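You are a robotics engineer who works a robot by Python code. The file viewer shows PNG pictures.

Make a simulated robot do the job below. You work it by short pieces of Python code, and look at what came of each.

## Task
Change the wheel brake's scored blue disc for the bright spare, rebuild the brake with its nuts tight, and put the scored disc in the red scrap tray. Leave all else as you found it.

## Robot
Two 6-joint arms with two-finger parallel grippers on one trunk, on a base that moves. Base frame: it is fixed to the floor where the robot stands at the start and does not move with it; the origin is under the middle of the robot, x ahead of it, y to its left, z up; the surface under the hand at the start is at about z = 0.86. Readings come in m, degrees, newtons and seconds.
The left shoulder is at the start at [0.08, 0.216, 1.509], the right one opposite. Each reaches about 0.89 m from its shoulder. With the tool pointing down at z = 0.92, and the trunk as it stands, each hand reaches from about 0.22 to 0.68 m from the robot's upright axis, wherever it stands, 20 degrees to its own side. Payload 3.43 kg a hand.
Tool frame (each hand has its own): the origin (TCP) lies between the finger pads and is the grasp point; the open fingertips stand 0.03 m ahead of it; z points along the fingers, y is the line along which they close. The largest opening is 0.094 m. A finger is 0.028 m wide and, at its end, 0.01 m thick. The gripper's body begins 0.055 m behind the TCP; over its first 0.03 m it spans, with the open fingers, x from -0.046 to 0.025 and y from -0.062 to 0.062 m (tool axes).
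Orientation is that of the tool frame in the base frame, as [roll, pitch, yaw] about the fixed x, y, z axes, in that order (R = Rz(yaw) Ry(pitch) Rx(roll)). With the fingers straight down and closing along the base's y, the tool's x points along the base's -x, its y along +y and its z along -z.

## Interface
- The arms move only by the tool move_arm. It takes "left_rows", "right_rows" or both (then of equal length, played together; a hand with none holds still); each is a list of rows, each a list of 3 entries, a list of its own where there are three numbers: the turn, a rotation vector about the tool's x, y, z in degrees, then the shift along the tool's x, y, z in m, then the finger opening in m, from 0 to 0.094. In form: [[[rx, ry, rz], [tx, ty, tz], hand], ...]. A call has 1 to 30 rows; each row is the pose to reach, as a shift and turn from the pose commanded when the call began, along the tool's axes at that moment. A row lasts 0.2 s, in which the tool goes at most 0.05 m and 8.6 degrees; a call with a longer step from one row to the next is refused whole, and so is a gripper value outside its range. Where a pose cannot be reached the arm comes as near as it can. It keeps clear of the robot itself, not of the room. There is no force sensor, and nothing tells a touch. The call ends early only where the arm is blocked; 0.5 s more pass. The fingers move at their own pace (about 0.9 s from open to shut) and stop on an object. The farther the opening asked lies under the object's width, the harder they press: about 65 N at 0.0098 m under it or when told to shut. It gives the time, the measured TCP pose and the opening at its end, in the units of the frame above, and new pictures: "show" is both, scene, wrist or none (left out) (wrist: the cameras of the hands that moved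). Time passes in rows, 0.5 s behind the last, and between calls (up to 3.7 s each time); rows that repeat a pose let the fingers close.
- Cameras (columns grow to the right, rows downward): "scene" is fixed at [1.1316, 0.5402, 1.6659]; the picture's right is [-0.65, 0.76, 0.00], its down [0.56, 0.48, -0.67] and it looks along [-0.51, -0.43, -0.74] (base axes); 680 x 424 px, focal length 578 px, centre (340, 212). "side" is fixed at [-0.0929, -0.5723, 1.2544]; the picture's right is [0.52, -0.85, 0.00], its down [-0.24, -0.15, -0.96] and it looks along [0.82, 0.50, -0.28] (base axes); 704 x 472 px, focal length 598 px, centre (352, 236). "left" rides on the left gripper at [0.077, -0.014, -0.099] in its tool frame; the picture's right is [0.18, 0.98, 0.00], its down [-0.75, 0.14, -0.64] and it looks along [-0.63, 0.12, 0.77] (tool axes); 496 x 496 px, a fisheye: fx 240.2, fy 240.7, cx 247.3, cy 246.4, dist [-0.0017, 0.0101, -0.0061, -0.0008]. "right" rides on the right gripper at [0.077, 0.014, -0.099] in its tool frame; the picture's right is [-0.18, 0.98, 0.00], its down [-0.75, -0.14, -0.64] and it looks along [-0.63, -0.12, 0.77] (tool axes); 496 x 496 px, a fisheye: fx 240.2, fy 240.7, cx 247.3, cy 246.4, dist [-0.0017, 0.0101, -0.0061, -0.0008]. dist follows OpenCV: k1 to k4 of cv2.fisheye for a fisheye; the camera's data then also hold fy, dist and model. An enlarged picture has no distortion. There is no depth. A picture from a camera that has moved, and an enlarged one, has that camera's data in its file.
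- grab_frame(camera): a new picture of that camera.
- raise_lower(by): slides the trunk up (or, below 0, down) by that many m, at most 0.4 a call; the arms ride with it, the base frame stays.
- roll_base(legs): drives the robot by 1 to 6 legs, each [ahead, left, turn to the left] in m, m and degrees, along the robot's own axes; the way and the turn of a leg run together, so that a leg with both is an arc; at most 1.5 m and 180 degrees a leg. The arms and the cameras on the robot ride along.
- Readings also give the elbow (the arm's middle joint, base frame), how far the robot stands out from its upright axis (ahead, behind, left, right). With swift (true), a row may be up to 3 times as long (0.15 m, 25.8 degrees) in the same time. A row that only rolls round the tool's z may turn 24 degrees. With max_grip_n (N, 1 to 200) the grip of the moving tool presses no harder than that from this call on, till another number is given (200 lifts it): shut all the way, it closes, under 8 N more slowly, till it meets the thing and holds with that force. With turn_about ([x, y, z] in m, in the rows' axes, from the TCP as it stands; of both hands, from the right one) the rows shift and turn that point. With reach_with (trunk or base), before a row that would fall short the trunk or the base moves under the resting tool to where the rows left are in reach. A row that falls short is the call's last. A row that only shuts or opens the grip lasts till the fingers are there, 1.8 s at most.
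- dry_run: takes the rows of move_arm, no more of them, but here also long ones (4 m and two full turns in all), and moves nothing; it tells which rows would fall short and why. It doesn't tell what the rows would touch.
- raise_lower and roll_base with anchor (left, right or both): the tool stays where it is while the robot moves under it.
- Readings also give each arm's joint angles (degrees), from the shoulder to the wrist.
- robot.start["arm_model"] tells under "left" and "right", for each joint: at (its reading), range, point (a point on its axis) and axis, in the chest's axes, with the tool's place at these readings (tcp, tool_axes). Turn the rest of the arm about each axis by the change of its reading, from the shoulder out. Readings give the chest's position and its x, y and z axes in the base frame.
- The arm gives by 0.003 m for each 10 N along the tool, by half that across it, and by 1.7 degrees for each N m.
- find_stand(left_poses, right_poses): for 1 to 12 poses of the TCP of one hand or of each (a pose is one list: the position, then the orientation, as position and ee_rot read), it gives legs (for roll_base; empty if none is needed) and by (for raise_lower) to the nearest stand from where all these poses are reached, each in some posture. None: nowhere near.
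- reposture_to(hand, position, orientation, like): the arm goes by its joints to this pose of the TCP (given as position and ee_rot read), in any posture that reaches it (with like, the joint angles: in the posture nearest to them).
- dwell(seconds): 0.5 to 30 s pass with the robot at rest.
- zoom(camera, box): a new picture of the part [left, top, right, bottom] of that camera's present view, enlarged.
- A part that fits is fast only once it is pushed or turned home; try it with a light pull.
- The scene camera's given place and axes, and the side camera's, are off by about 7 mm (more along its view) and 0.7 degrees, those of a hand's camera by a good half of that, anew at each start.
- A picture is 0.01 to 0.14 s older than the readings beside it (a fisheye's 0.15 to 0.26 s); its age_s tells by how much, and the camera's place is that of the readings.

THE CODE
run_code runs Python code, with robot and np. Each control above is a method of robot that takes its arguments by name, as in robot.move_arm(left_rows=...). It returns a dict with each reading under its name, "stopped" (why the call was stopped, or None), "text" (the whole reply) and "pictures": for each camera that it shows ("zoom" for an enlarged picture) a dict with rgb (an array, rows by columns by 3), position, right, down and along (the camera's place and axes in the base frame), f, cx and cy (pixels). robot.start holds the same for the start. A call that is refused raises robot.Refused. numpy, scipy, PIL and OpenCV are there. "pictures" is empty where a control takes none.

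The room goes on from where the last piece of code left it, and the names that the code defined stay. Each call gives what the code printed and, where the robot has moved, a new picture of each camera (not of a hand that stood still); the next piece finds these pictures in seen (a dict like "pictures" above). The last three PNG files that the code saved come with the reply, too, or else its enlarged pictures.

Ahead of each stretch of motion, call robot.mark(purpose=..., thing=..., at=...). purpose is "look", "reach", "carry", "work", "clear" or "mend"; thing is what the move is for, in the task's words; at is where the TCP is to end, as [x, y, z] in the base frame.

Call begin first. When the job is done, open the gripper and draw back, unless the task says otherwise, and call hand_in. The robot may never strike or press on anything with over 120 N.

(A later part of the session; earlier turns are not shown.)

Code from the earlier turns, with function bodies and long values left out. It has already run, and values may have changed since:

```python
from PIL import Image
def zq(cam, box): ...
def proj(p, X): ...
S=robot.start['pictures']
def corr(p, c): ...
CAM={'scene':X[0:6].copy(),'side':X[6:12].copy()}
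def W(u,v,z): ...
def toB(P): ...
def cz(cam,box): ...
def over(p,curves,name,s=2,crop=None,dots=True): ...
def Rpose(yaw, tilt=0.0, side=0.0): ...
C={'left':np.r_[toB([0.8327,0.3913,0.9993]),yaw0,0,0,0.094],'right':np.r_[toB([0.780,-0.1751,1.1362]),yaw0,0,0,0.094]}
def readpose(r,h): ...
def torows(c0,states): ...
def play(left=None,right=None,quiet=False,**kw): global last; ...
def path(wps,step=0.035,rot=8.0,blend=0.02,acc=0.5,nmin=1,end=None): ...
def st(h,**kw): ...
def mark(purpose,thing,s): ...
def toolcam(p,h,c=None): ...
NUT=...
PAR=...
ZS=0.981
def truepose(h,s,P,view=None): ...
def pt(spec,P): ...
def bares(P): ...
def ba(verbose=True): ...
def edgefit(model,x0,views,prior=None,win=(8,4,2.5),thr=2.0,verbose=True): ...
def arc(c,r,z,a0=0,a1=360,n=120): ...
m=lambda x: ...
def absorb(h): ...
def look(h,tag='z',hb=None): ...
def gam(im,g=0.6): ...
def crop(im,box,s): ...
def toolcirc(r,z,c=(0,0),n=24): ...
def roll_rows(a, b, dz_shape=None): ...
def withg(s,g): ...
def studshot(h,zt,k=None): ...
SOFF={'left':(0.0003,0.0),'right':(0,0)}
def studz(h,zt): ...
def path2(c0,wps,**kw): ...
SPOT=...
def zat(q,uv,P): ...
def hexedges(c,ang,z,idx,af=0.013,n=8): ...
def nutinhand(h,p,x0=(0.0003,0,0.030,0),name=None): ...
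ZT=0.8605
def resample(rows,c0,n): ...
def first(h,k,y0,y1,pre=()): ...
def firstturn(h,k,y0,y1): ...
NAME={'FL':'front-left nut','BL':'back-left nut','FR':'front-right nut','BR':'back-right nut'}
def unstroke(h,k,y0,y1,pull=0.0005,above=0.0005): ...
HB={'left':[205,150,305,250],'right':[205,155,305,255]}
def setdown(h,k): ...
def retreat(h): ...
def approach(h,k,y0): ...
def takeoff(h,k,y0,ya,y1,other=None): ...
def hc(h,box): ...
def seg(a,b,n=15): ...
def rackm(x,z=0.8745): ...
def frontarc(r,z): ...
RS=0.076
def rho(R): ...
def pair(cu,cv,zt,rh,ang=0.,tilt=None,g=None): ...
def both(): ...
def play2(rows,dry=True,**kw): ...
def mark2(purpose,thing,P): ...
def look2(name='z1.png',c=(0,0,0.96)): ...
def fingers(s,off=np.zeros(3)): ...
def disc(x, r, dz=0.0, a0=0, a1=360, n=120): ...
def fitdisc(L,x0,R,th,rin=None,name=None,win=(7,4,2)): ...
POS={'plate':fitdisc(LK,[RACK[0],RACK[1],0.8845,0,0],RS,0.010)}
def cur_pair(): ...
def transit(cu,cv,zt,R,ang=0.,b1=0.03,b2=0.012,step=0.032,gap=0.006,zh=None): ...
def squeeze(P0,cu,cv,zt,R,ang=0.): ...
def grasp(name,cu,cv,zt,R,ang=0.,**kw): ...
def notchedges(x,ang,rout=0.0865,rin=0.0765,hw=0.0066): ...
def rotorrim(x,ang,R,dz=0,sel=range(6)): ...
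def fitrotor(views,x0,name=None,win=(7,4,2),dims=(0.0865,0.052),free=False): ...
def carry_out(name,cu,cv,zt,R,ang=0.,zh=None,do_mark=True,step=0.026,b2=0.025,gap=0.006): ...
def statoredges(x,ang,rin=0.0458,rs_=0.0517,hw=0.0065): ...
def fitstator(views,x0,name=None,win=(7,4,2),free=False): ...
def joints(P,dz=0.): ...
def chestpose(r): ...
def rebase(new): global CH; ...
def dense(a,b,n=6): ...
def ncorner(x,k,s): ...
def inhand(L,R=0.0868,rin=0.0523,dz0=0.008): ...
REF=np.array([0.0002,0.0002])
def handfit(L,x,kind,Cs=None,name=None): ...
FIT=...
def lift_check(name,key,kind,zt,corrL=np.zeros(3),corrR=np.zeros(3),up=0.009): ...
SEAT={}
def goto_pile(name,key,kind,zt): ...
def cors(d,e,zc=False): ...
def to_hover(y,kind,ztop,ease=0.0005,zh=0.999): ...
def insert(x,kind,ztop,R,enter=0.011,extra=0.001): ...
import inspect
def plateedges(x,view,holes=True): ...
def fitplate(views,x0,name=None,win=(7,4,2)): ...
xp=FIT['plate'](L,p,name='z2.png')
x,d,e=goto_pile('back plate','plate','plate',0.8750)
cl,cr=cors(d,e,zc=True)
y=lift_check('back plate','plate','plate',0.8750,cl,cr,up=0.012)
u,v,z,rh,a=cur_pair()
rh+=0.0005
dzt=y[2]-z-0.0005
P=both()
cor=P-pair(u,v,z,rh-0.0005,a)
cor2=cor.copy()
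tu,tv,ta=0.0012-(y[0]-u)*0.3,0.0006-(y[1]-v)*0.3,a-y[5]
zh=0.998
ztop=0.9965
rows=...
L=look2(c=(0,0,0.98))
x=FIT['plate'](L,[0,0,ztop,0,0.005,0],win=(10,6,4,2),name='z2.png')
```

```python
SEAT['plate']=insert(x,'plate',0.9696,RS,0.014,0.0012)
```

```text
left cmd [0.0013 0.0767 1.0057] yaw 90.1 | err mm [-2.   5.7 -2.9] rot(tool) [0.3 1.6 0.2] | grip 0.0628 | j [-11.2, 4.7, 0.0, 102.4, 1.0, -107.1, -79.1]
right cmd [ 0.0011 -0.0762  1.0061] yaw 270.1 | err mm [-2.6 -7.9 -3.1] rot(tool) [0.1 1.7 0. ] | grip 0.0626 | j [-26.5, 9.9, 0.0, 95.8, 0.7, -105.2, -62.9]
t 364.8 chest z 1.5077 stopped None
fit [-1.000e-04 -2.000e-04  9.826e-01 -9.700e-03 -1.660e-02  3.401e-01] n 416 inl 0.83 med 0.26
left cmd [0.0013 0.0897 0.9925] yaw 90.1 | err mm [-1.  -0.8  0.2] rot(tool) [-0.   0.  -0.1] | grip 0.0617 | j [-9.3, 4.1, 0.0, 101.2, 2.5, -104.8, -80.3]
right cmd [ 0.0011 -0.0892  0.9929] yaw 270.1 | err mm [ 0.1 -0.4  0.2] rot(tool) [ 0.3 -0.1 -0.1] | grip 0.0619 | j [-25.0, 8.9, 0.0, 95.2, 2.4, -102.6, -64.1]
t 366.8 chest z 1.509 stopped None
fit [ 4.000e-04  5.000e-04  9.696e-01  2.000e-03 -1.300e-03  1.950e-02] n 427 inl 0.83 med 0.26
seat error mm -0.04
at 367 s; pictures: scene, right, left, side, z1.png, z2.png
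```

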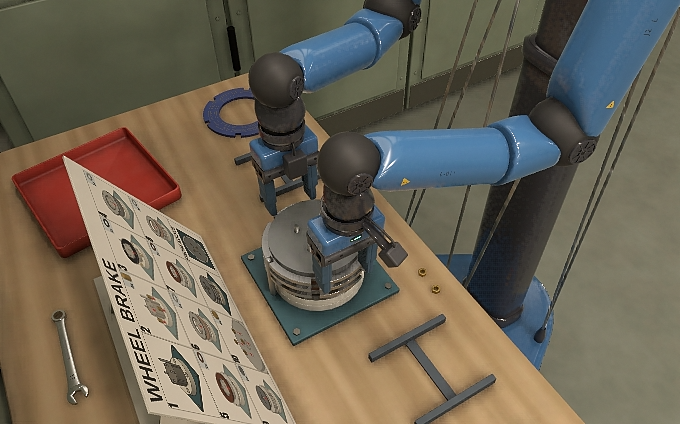

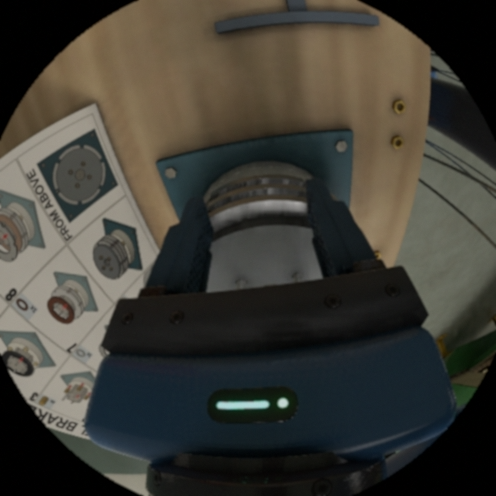

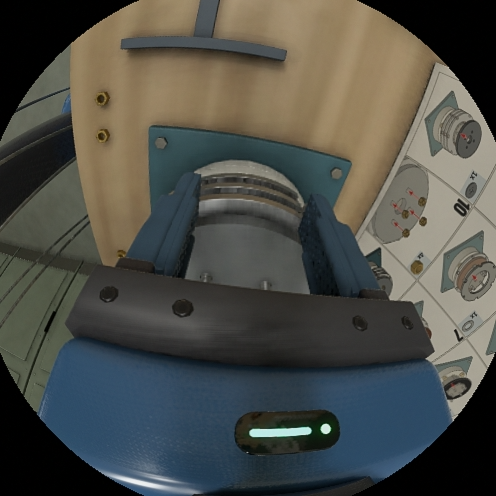

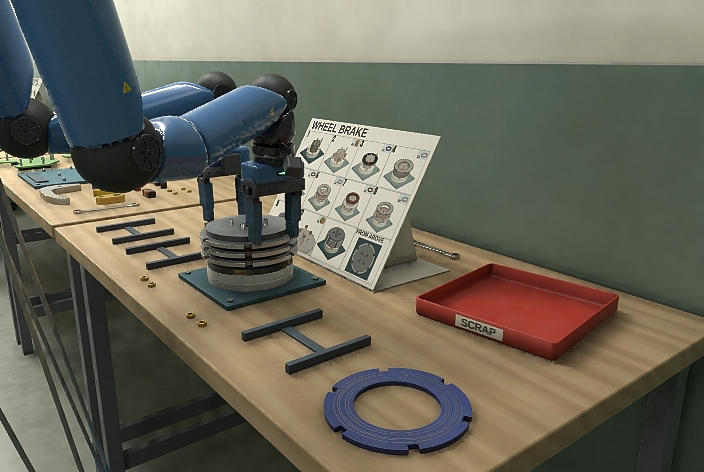

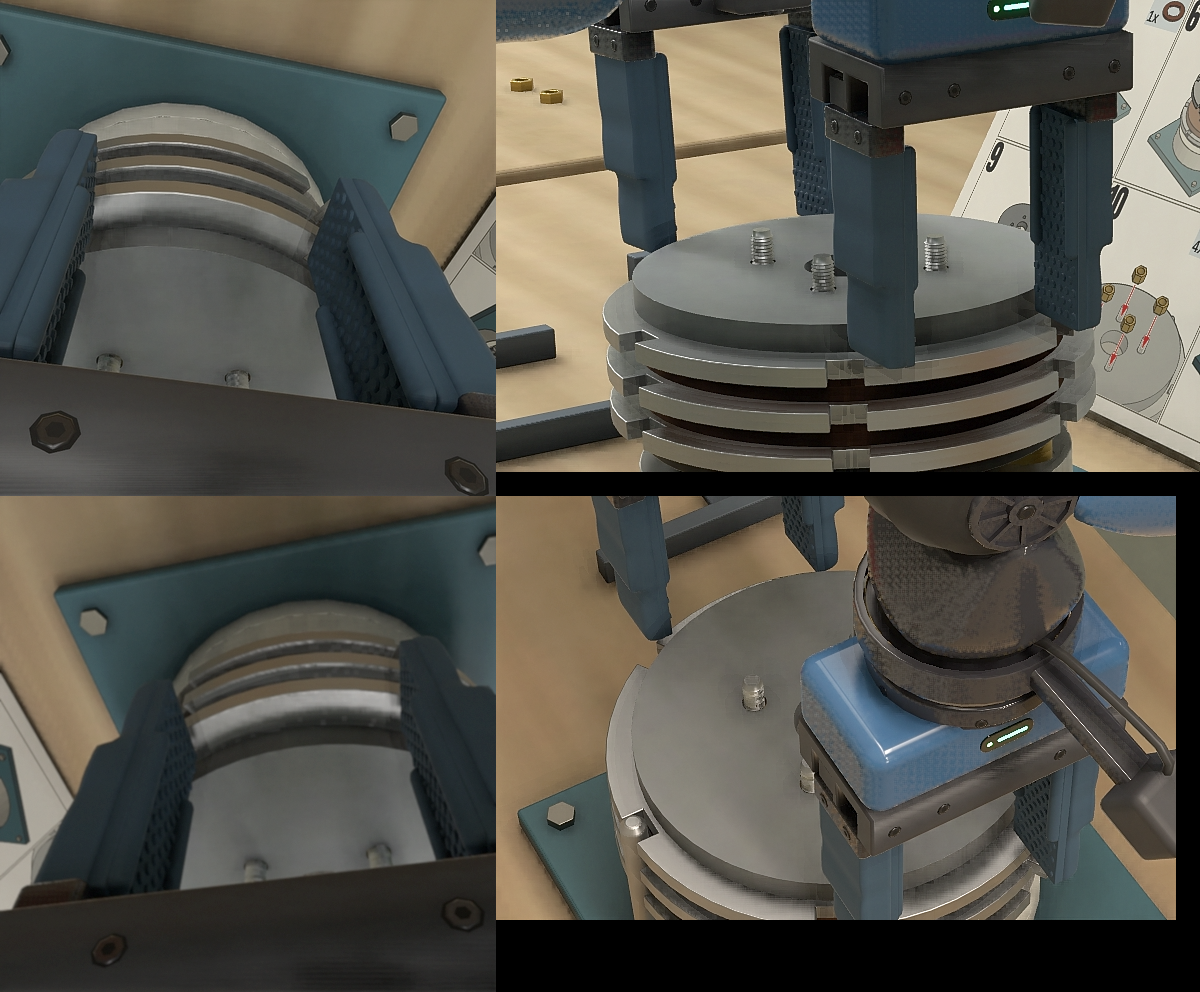

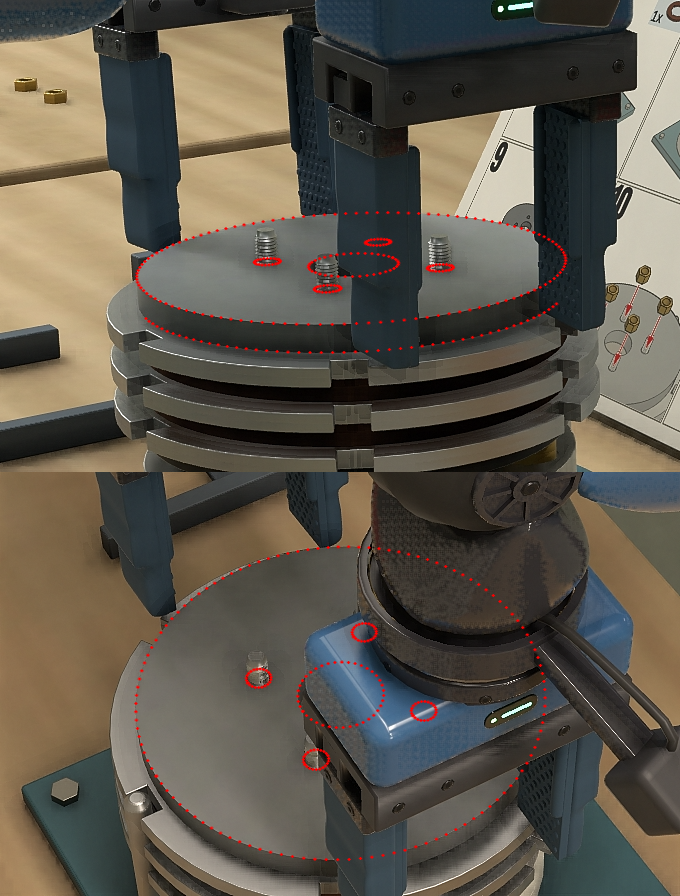

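```python
def hexb(x,z,idx,af=0.013,n=8):
    R=af/np.sqrt(3); out=[]
    for i in idx:
        a0,a1=np.radians(x[2]+60*i),np.radians(x[2]+60*i+60)
        a=W(x[0]+R*np.cos(a0),x[1]+R*np.sin(a0),z); b=W(x[0]+R*np.cos(a1),x[1]+R*np.sin(a1),z)
        P=np.array([a+(b-a)*t for t in np.linspace(0.15,0.85,n)]); out.append(np.stack([P,P+(b-a)*0.01],1))
    return np.vstack(out)
def facing(x,cam):
    c=toB(cam['position']); d=np.degrees(np.arctan2(c[1]-x[1],c[0]-x[0]))
    return [i for i in range(6) if np.cos(np.radians(x[2]+60*i+30-d))>0.2]
def fixedviews(P,hw=(57,38)):
    out=[]
    for cam in ('side','scene'):
        a=proj(corr(S[cam],CAM[cam]),P)[0]; h=(hw[0],hw[0]*472/704) if cam=='side' else (hw[0],hw[0]*424/680)
        out.append(cz(cam,[a[0]-h[0],a[1]-h[1],a[0]+h[0],a[1]+h[1]]))
    return out
def crop(v,pts,P,r=45,s=4):
    c=proj(v,P)[0].astype(int); return over(v,[pts],None,s=s,crop=[c[0]-r,c[1]-r,c[0]+r,c[1]+r])
NP={}; rowsim=[]
for k in ('FL','BL','BR','FR'):
    h='left' if k[1]=='L' else 'right'; x0=[SPOT[k][0],SPOT[k][1],0 if h=='left' else 20]
    P=W(x0[0],x0[1],ZT+0.003); vs=fixedviews(P)
    if k[1]=='R': vs=vs[:1]+[hc(h,[340,60,460,180])]
    fc=[facing(x0,v) for v in vs]
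    def m(x): return [np.vstack([hexb(x,ZT+0.0065,range(6)),hexb(x,ZT,f)]) for f in fc]
    x=edgefit(m,x0,vs if k[1]=='L' else vs[:1],prior=[0.003,0.003,8],win=(12,6,3)); NP[k]=x
    rowsim.append(np.vstack([crop(v,e[:,0],P) for v,e in zip(vs,m(x))]))
Image.fromarray(np.hstack(rowsim)).save('z1.png')
```

```text
fit [-0.1549  0.0879  0.1886] n 138 inl 0.49 med 1.06
fit [-0.1547  0.1258  7.2067] n 114 inl 0.53 med 0.92
fit [-0.1557 -0.0856 19.5368] n 66 inl 0.88 med 0.24
fit [-0.1544 -0.1252 20.439 ] n 71 inl 0.94 med 0.25
at 367 s; pictures: z1.png
```

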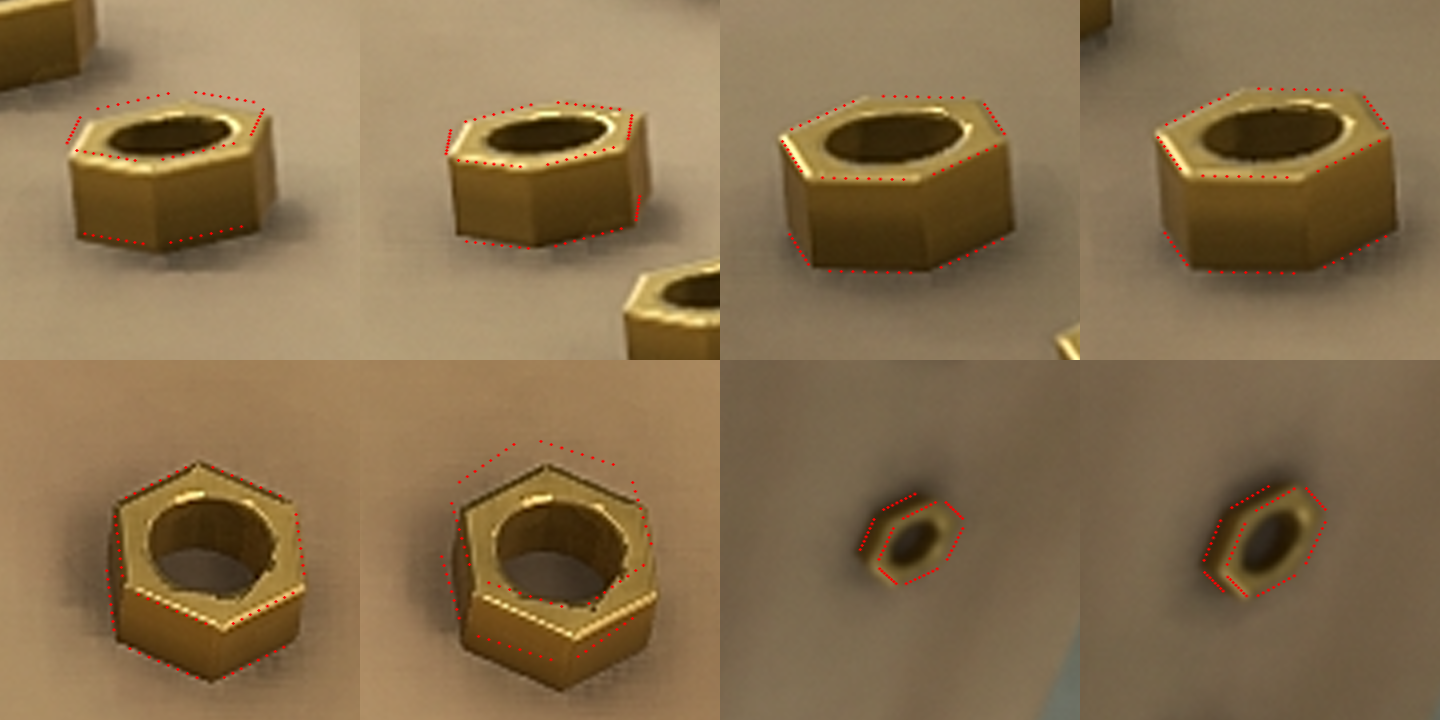

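```python
NP['FL']=np.array([-0.155,0.0868,0.]); NP['BL']=np.array([-0.155,0.1268,0.])
def both_rows(cL,wL,cR,wR,**kw):
    rows=path2(np.r_[cL,cR],[np.r_[a,b] for a,b in zip(wL,wR)],**kw); return rows
zp=0.8945
wL=[st('left',u=-0.004,v=0.100,z=1.010,yaw=93,tilt=2.0),st('left',u=-0.135,v=0.094,z=1.0,yaw=143,tilt=0,g=0.03),st('left',u=NP['FL'][0],v=NP['FL'][1],z=0.925,yaw=178,tilt=0,g=0.024),st('left',u=NP['FL'][0],v=NP['FL'][1],z=zp,yaw=180,tilt=0,g=0.024)]
wR=[st('right',u=-0.004,v=-0.100,z=1.010,tilt=2.0),st('right',u=-0.135,v=-0.096,z=1.0,yaw=263,tilt=0,g=0.03),st('right',u=NP['BR'][0],v=NP['BR'][1],z=0.925,yaw=259.5,tilt=0,g=0.024),st('right',u=NP['BR'][0],v=NP['BR'][1],z=zp,yaw=259.5,tilt=0,g=0.024)]
rows=both_rows(C['left'],wL,C['right'],wR,blend=[0.008,0.035,0.015],step=0.033,rot=8.2,acc=0.4,end=0.25)
print(len(rows))
mark('reach','nuts',wL[-1])
r=play2(rows)
def benchnut(h,name=None,x0=None):
    p=zq(h,HB[h]); q=toolcam(p,h); zt=C[h][2]-ZT
    def m(x): return [np.vstack([hexedges(x[:2],x[3],x[2],[-1,0]),hexedges(x[:2],x[3],x[2]-0.0065,range(6))])]
    x=edgefit(m,x0 or [0,0,zt,0],[q],prior=[0.003,0.003,0.002,0.1],win=(22,12,6,3),thr=1.0)
    q['rgb']=gam(q['rgb']); c=proj(q,[0,0,0.028])[0].astype(int)
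    return x,over(q,[m(x)[0][:,0]],name,s=3,crop=[c[0]-110,c[1]-100,c[0]+110,c[1]+100])
xl,il=benchnut('left'); xr,ir=benchnut('right'); Image.fromarray(np.hstack([il,ir])).save('z1.png')
vs=fixedviews(W(-0.155,0.087,0.87))[:1]+fixedviews(W(-0.155,-0.085,0.87))[:1]
Image.fromarray(np.hstack([v['rgb'] for v in vs])).save('z2.png')
```

```text
16
left cmd [-0.155   0.0868  0.8945] yaw 180.0 | err mm [-0.4  0.2 -0.2] rot(tool) [-0.1 -0.1 -0.1] | grip 0.0238 | j [-18.0, -19.4, 0.0, 106.2, -0.2, -86.6, 17.7]
right cmd [-0.1557 -0.0856  0.8945] yaw 259.5 | err mm [-1.3  0.6 -0.9] rot(tool) [ 0.  -0.  -0.1] | grip 0.0239 | j [-41.0, -10.6, 0.0, 98.8, 0.0, -88.1, -38.2]
t 370.5 chest z 1.509 stopped None
fit [-0.0004 -0.0009  0.0347  0.0136] n 68 inl 0.96 med 0.24
fit [-0.0034 -0.0007  0.0389  0.0143] n 68 inl 0.88 med 0.36
at 371 s; pictures: scene, right, left, side, z1.png, z2.png
```

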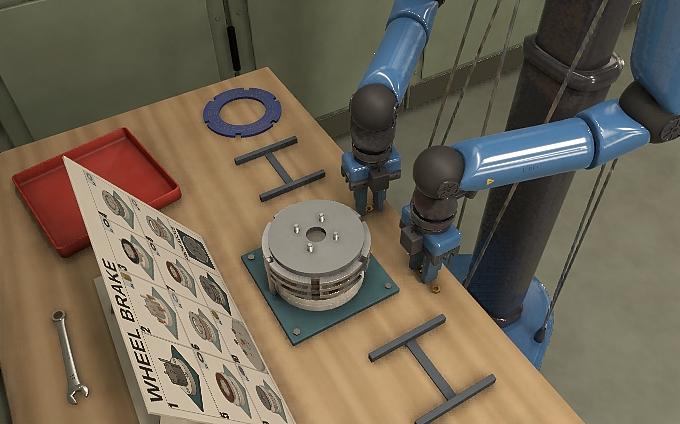

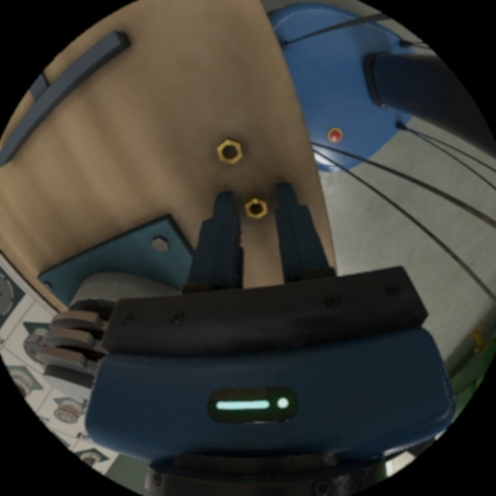

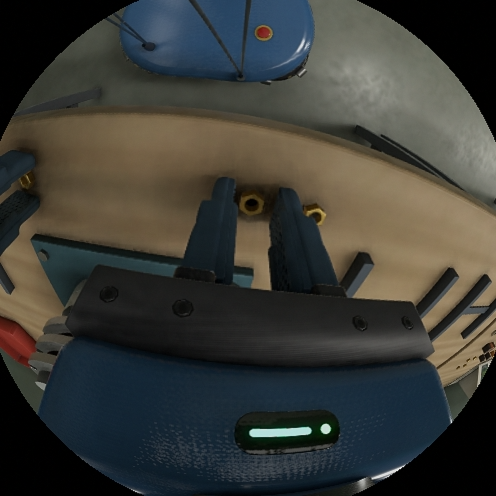

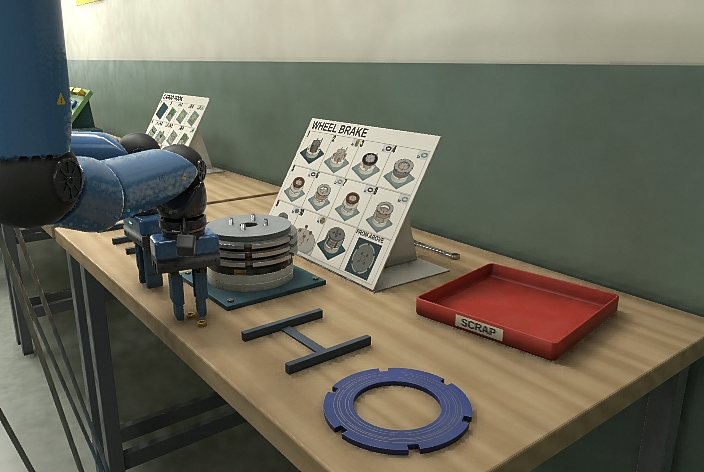

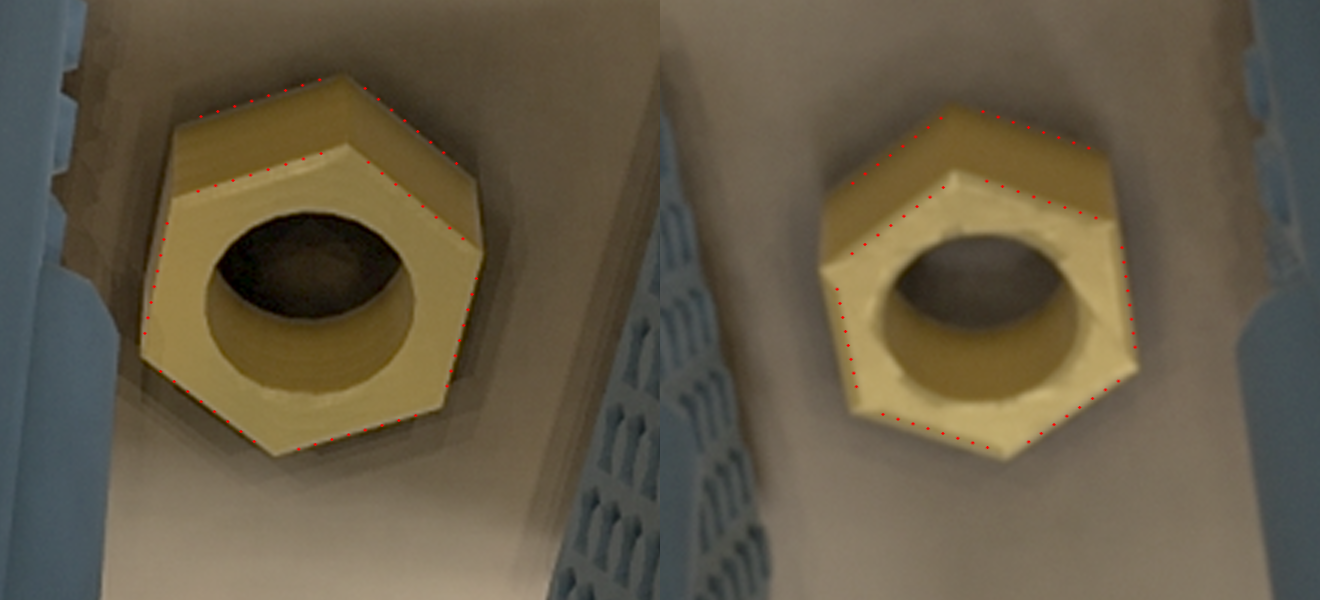

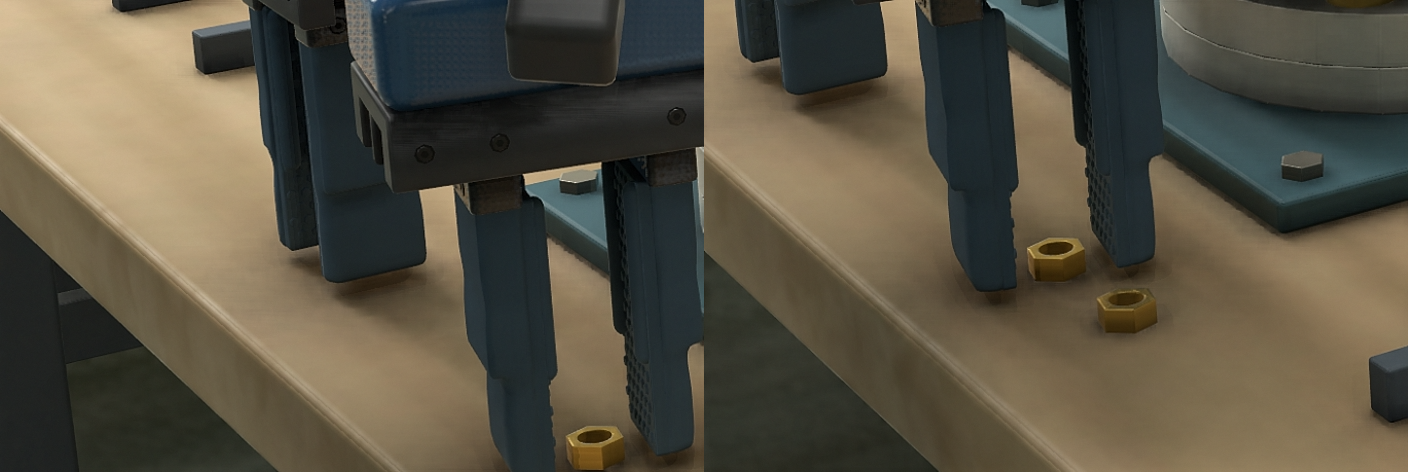

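```python
def benchnut(h,name=None,x0=None,pz=0.002,win=(22,12,6,3)):
    p=zq(h,HB[h]); q=toolcam(p,h); zt=C[h][2]-ZT
    def m(x): return [np.vstack([hexedges(x[:2],x[3],x[2],[-1,0]),hexedges(x[:2],x[3],x[2]-0.0065,range(6))])]
    x=edgefit(m,x0 or [0,0,zt,0],[q],prior=[0.003,0.003,pz,0.1],win=win,thr=1.0)
    q['rgb']=gam(q['rgb']); c=proj(q,[0,0,0.028])[0].astype(int)
    return x,over(q,[m(x)[0][:,0]],name,s=3,crop=[c[0]-110,c[1]-100,c[0]+110,c[1]+100])
xr,ir=benchnut('right',x0=[-0.0006,-0.0003,0.034,0],win=(6,3))
xl,il=benchnut('left',x0=[0,-0.001,0.034,0],win=(6,3)); Image.fromarray(np.hstack([il,ir])).save('z1.png')
ims=[]
for h,v,k in (('left',vs[0],'FL'),('right',vs[1],'BR')):
    F=fingers(C[h]); c=proj(v,W(C[h][0],C[h][1],0.87))[0].astype(int)
    ims.append(over(v,[np.array(F).reshape(-1,3)],None,s=3,crop=[c[0]-120,c[1]-100,c[0]+120,c[1]+100]))
Image.fromarray(np.hstack(ims)).save('z2.png')
```

```text
fit [-0.0016 -0.0007  0.0358  0.0114] n 68 inl 0.87 med 0.3
fit [-0.0004 -0.0009  0.0347  0.0129] n 68 inl 0.96 med 0.22
at 371 s; pictures: z1.png, z2.png
```

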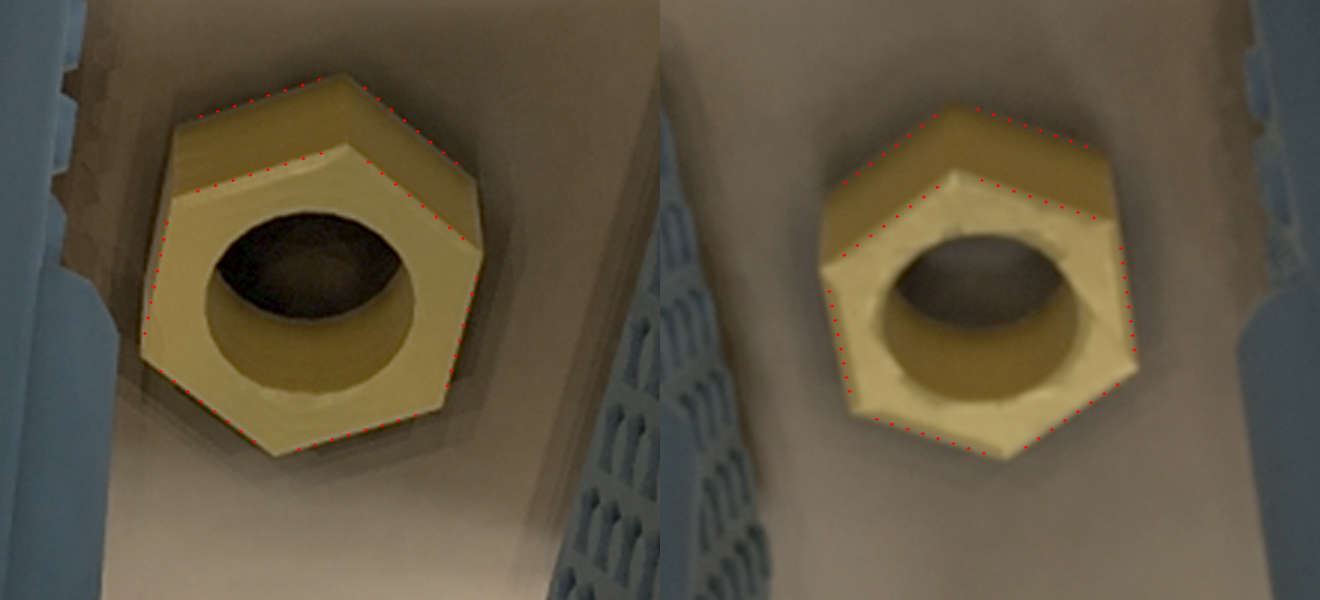

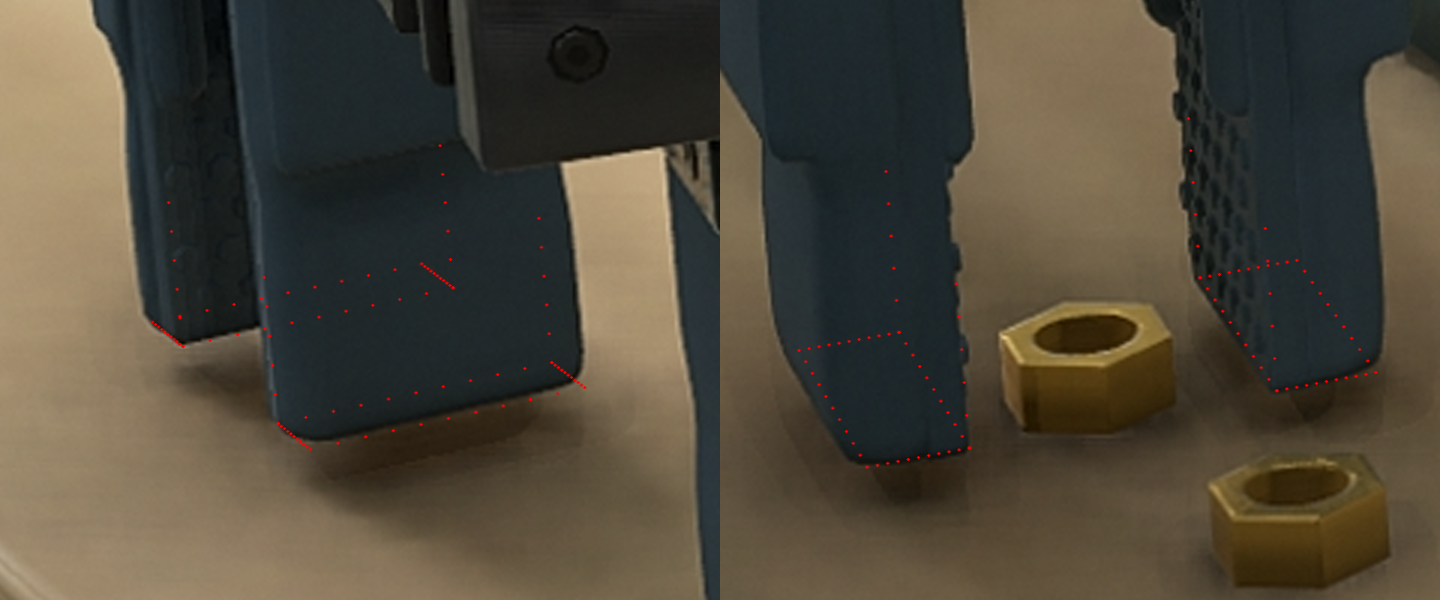

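```python
for h in ('left','right'):
    am=robot.start['arm_model'][h]
    print(h,[j['range'] for j in (am['joints'] if isinstance(am,dict) and 'joints' in am else am)] if True else '')
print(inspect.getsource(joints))
```

```text
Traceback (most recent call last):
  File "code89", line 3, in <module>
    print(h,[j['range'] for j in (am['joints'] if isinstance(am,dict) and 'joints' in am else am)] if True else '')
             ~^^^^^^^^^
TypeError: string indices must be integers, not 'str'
at 371 s; pictures: none, as the robot has not moved
```

```python
def grip_state(h,x,zb=0.0312):
    R=Rpose(*C[h][3:6]); s=C[h].copy(); s[:3]+=R@np.array([x[0],x[1],x[2]-zb]); return s
gl=grip_state('left',[-0.0002,-0.0009,0.0345]); gr=grip_state('right',[-0.0007,-0.0005,0.0342])
r=play(left=[gl,withg(gl,0.002)],right=[gr,withg(gr,0.002)])
assert all(0.0105<r[h+'_grip_width']<0.0128 for h in C)
def to_stud_rows(h,k,y0,zh=1.0150,off=(0,0)):
    c=C[h]; n=NUT[k]+np.array(off); y=c[3]
    w1=st(h,z=1.022,u=c[0]*0.9+n[0]*0.1,v=c[1]*0.9+n[1]*0.1,yaw=y+(y0-y)*0.45)
    w2=st(h,u=n[0],v=n[1],z=1.024,yaw=y0-(y0-y)*0.03); w3=st(h,u=n[0],v=n[1],z=zh,yaw=y0)
    return path2(c,[w1,w2,w3],blend=[0.035,0.004],step=0.028,rot=8.3,acc=0.5,end=0.3)
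A=to_stud_rows('left','FL',300)
WR=st('right',u=-0.125,v=-0.185,z=0.99,yaw=290)
Bq=path([C['right'],st('right',z=0.93,yaw=266),WR],blend=0.02,step=0.018,rot=5)
print(len(A),len(Bq))
n=max(len(A),len(Bq)); t=robot.dry_run(left_rows=torows(C['left'],A+[A[-1]]*(n-len(A))),right_rows=torows(C['right'],Bq+[Bq[-1]]*(n-len(Bq))))['text']; assert t.startswith('every'),t
mark('carry',NAME['FL'],A[-1])
r=play(left=A,right=Bq)
xn=nutinhand('left',zq('left',HB['left']),x0=(0,0,0.031,0),name='z2.png')
xnR=nutinhand('right',zq('right',HB['right']),x0=(0,0,0.031,0),name='z3.png')
_=look('left','z1')
```

```text
left cmd [-0.1548  0.0859  0.8912] yaw 180.0 | err mm [ 0.3 -0.4  0.2] rot(tool) [-0.1 -0.1 -0.1] | grip 0.0121 | j [-18.3, -19.4, 0.0, 105.5, -0.1, -86.1, 18.0]
right cmd [-0.1551 -0.085   0.8915] yaw 259.5 | err mm [-1.1  1.7 -0.2] rot(tool) [ 0.  -0.  -0.1] | grip 0.0117 | j [-41.3, -10.4, 0.0, 98.1, -0.1, -87.5, -37.9]
t 371.4 chest z 1.509 stopped None
18 11
left cmd [-0.0226  0.0226  1.015 ] yaw 300.0 | err mm [-1.1  0.1 -0.5] rot(tool) [0.1 0.  0.2] | grip 0.0121 | j [-21.6, 4.1, 0.0, 105.2, -0.1, -109.2, 140.9]
right cmd [-0.125 -0.185  0.99 ] yaw 290.0 | err mm [-2.4 -0.1 -0.2] rot(tool) [ 0.3 -0.2  0.1] | grip 0.0117 | j [-19.7, -14.8, 0.0, 119.8, 0.2, -104.7, -89.6]
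t 375.5 chest z 1.509 stopped None
fit [-0.0027  0.0003  0.0355  0.0031] n 42 inl 0.57 med 0.33
fit [-0.0019 -0.0001  0.0352  0.0018] n 44 inl 0.55 med 0.75
at 375 s; pictures: scene, right, left, side, z2.png, z3.png, z1.png
```

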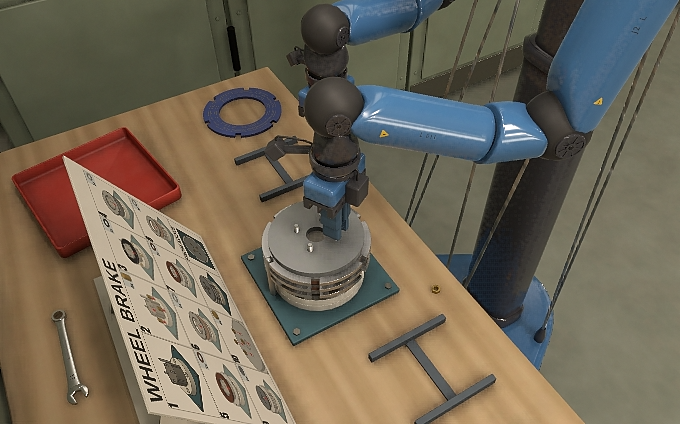

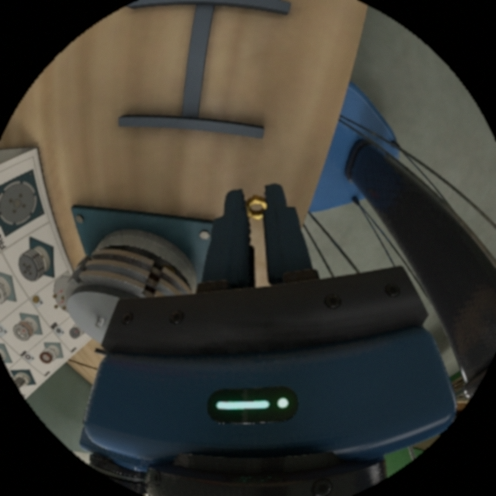

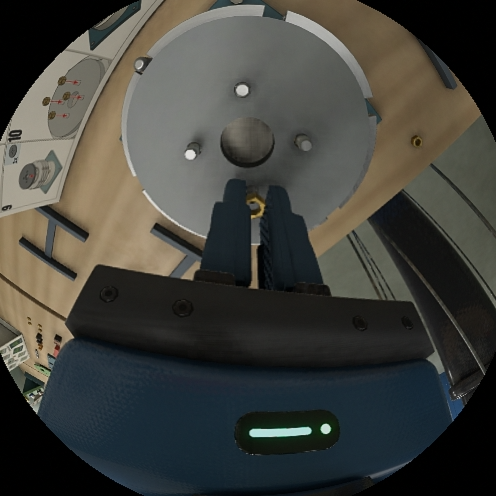

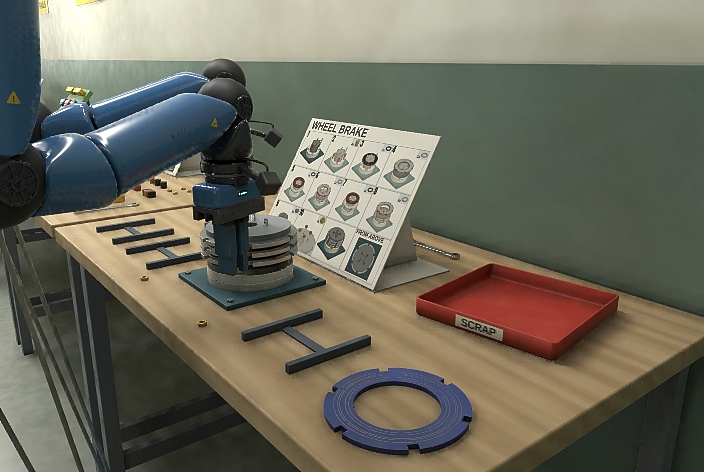

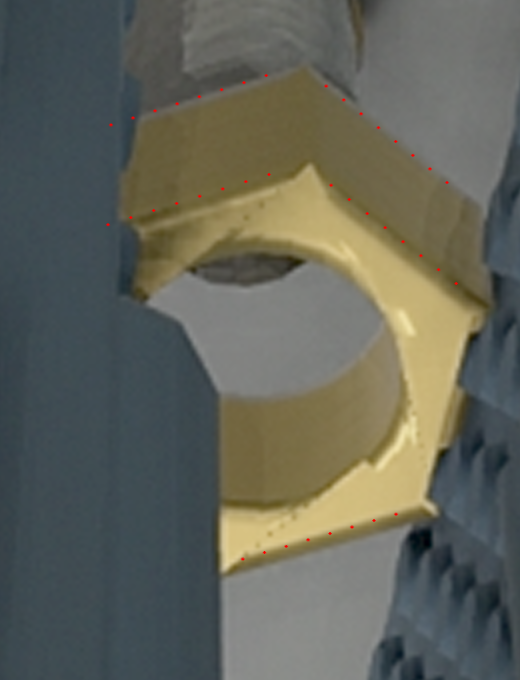

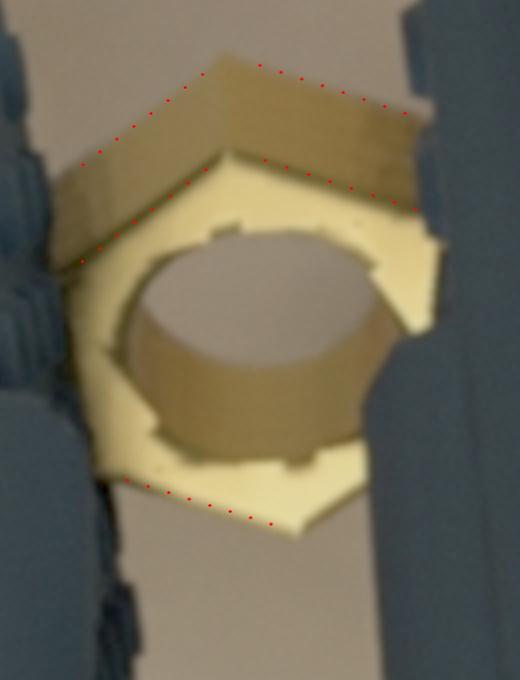

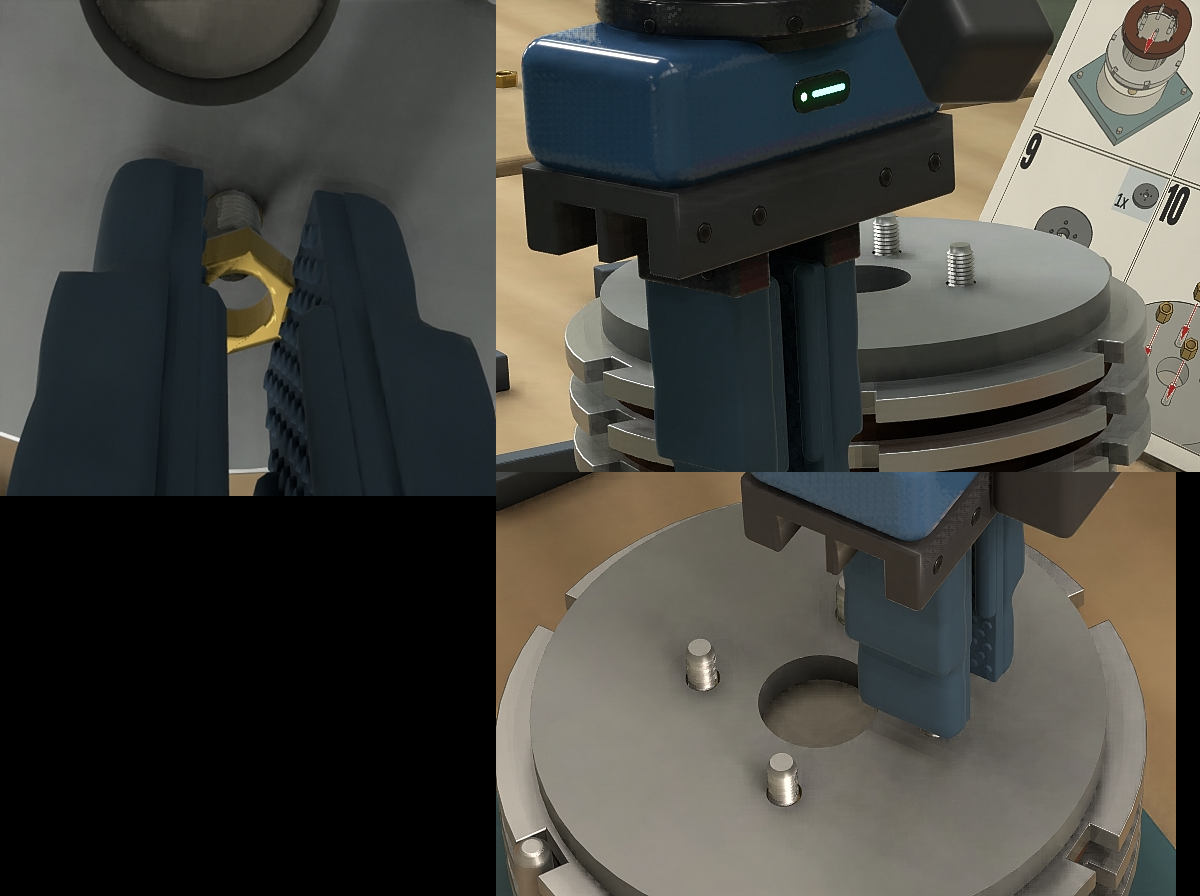

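```python
def platefit(h,k,name='z1.png',win=(10,6,3),others=None):
    """where the plate lies, as the hand camera sees it, against the commanded pose: returns the shift (u,v,z) and turn"""
    v1=hc(h,[165,50,335,220]); v2=hc(h,[110,0,390,280])
    def circ(c,r,z,d,n=40,a0=0,a1=360):
        a=np.radians(d[3]); Rm=np.array([[np.cos(a),-np.sin(a)],[np.sin(a),np.cos(a)]]); p=NUT[k]+Rm@(np.array(c)-NUT[k])+d[:2]
        return disc([p[0],p[1],z+d[2],0,0],r,0,a0,a1,n)
    ks=[j for j in NUT if j!=k] if others is None else others
    def m(d):
        a=[circ(SEAT['plate'][:2]-REF,0.016,0.9696,d,60)]+[circ(NUT[j],0.0028,ZS,d,24) for j in ks]
        return [np.vstack(a),circ(SEAT['plate'][:2]-REF,0.076,0.9696,d,120)]
    d=edgefit(m,[0,0,0,0],[v1,v2],prior=[0.004,0.004,0.003,1.0],win=win)
    Image.fromarray(np.hstack([over(v,[e[:,0]],None,s=1.5 if False else 2)[:900] for v,e in zip((v1,v2),m(d))])).resize((1600,726)).save(name)
    return d
d=platefit('left','FL')
print('offset mm',(d[:3]*1000).round(2),'read err',(readpose(r,'left')[0]-C['left'][:3]).round(4))
```

```text
fit [ 0.0007  0.0004 -0.0011  0.2089] n 241 inl 0.74 med 0.46
offset mm [ 0.68  0.38 -1.07] read err [-0.0011  0.0001 -0.0005]
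at 375 s; pictures: z1.png
```

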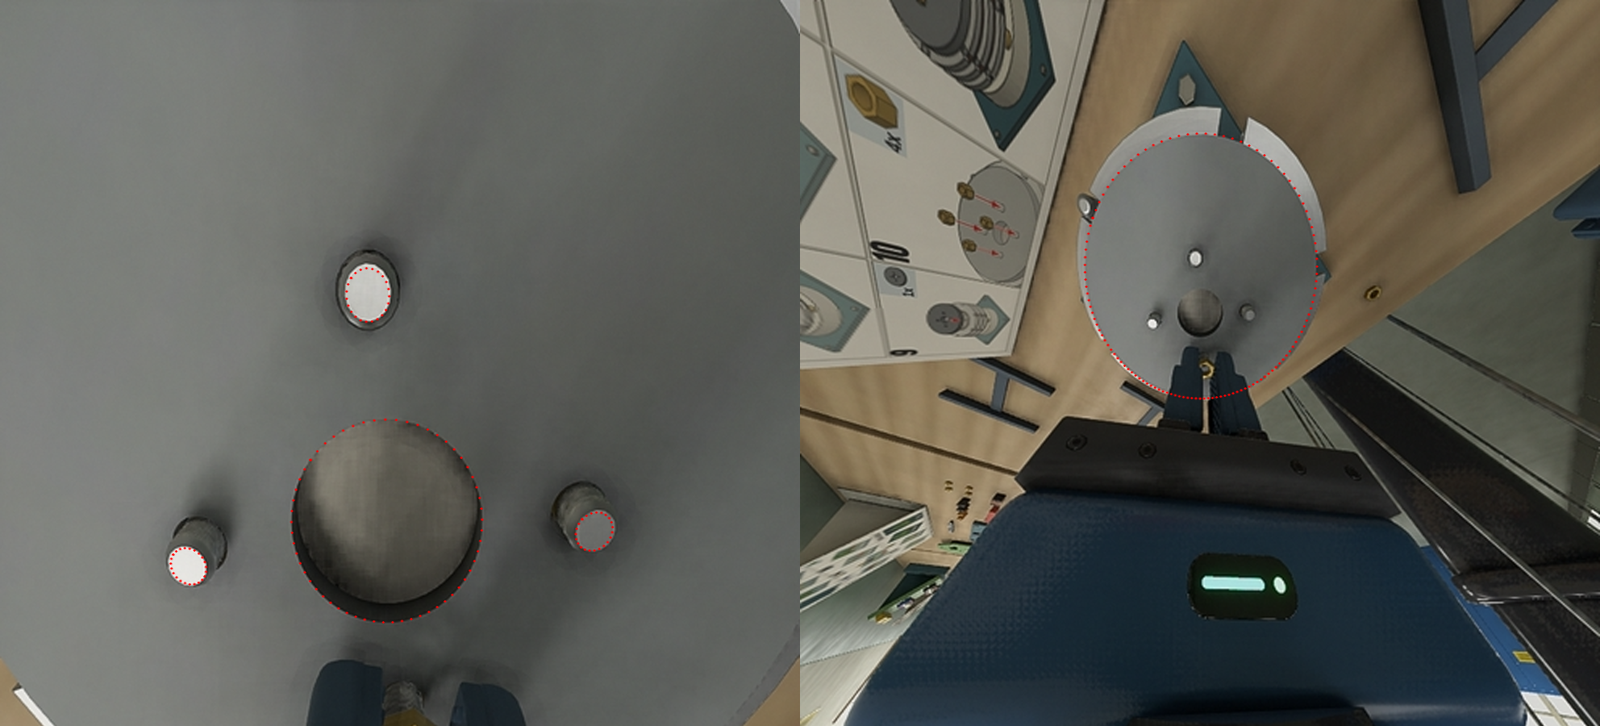

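```python
print(SOFF)
def studtool(h,k,d):
    t,R=truepose(h,C[h],PAR,None); return R.T@(np.r_[NUT[k],ZS]+d[:3]-t)
def showstud(h,ps,xn,name='z2.png'):
    q=toolcam(zq(h,HB[h]),h); q['rgb']=gam(q['rgb']); c=proj(q,[0,0,0.031])[0].astype(int)
    P=np.vstack([toolcirc(0.0028,ps[2],ps[:2]),toolcirc(0.0046,ps[2]+0.0114,ps[:2]),hexedges(xn[:2],0,xn[2]-0.0065,range(6))[:,0]])
    return over(q,[P],name,s=4,crop=[c[0]-80,c[1]-100,c[0]+80,c[1]+100])
ps=studtool('left','FL',d); print('stud top in tool mm',(ps*1000).round(2))
_=showstud('left',ps,[-0.0002,0.0002,0.0312])
```

```text
{'left': (0.0003, 0.0), 'right': (0, 0)}
stud top in tool mm [ 0.05 -0.79 35.09]
at 375 s; pictures: z2.png
```

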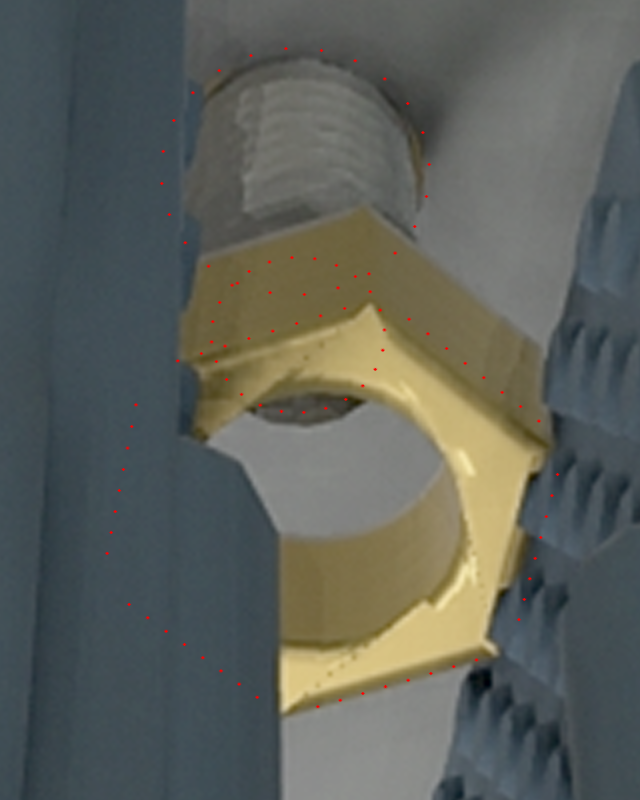

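```python
OFFS={}; ZB={}
def put_on(h,k,ps,xn,push=0.0005):
    R=Rpose(*C[h][3:6]); a=C[h].copy(); a[:3]+=R@np.array([ps[0]-xn[0],ps[1]-xn[1],0.0015])
    OFFS[k]=np.r_[a[:2]-NUT[k],(C[h][2]-ZS)-ps[2]]; ZB[k]=xn[2]
    b=a.copy(); b[2]=0.9745+xn[2]+OFFS[k][2]-push
    print('offsets mm',(OFFS[k]*1000).round(2))
    return [a]+path2(a,[b],step=0.005,acc=0.5)
def nutshot(h,k,s=3):
    q=toolcam(zq(h,HB[h]),h); q['rgb']=gam(q['rgb']); c=proj(q,[0,0,0.0255])[0].astype(int)
    zt=C[h][2]-OFFS[k][2]-ZS
    return over(q,[toolcirc(0.0028,zt)],None,s=s,crop=[c[0]-65,c[1]-85,c[0]+65,c[1]+85])
r=play(left=put_on('left','FL',ps+[-0.0003,0,0],[-0.0002,0.0002,0.0312]))
Image.fromarray(nutshot('left','FL',4)).save('z2.png'); _=look('left','z1')
```

```text
offsets mm [ 0.83  0.54 -1.09]
left cmd [-0.0218  0.0231  1.0041] yaw 300.0 | err mm [-0.9 -0.5  1.2] rot(tool) [0.1 0.3 0.3] | grip 0.0120 | j [-21.2, 3.9, 0.0, 103.7, 0.1, -107.3, 140.6]
t 376.8 chest z 1.5079 stopped None
at 377 s; pictures: scene, left, side, z2.png, z1.png
```

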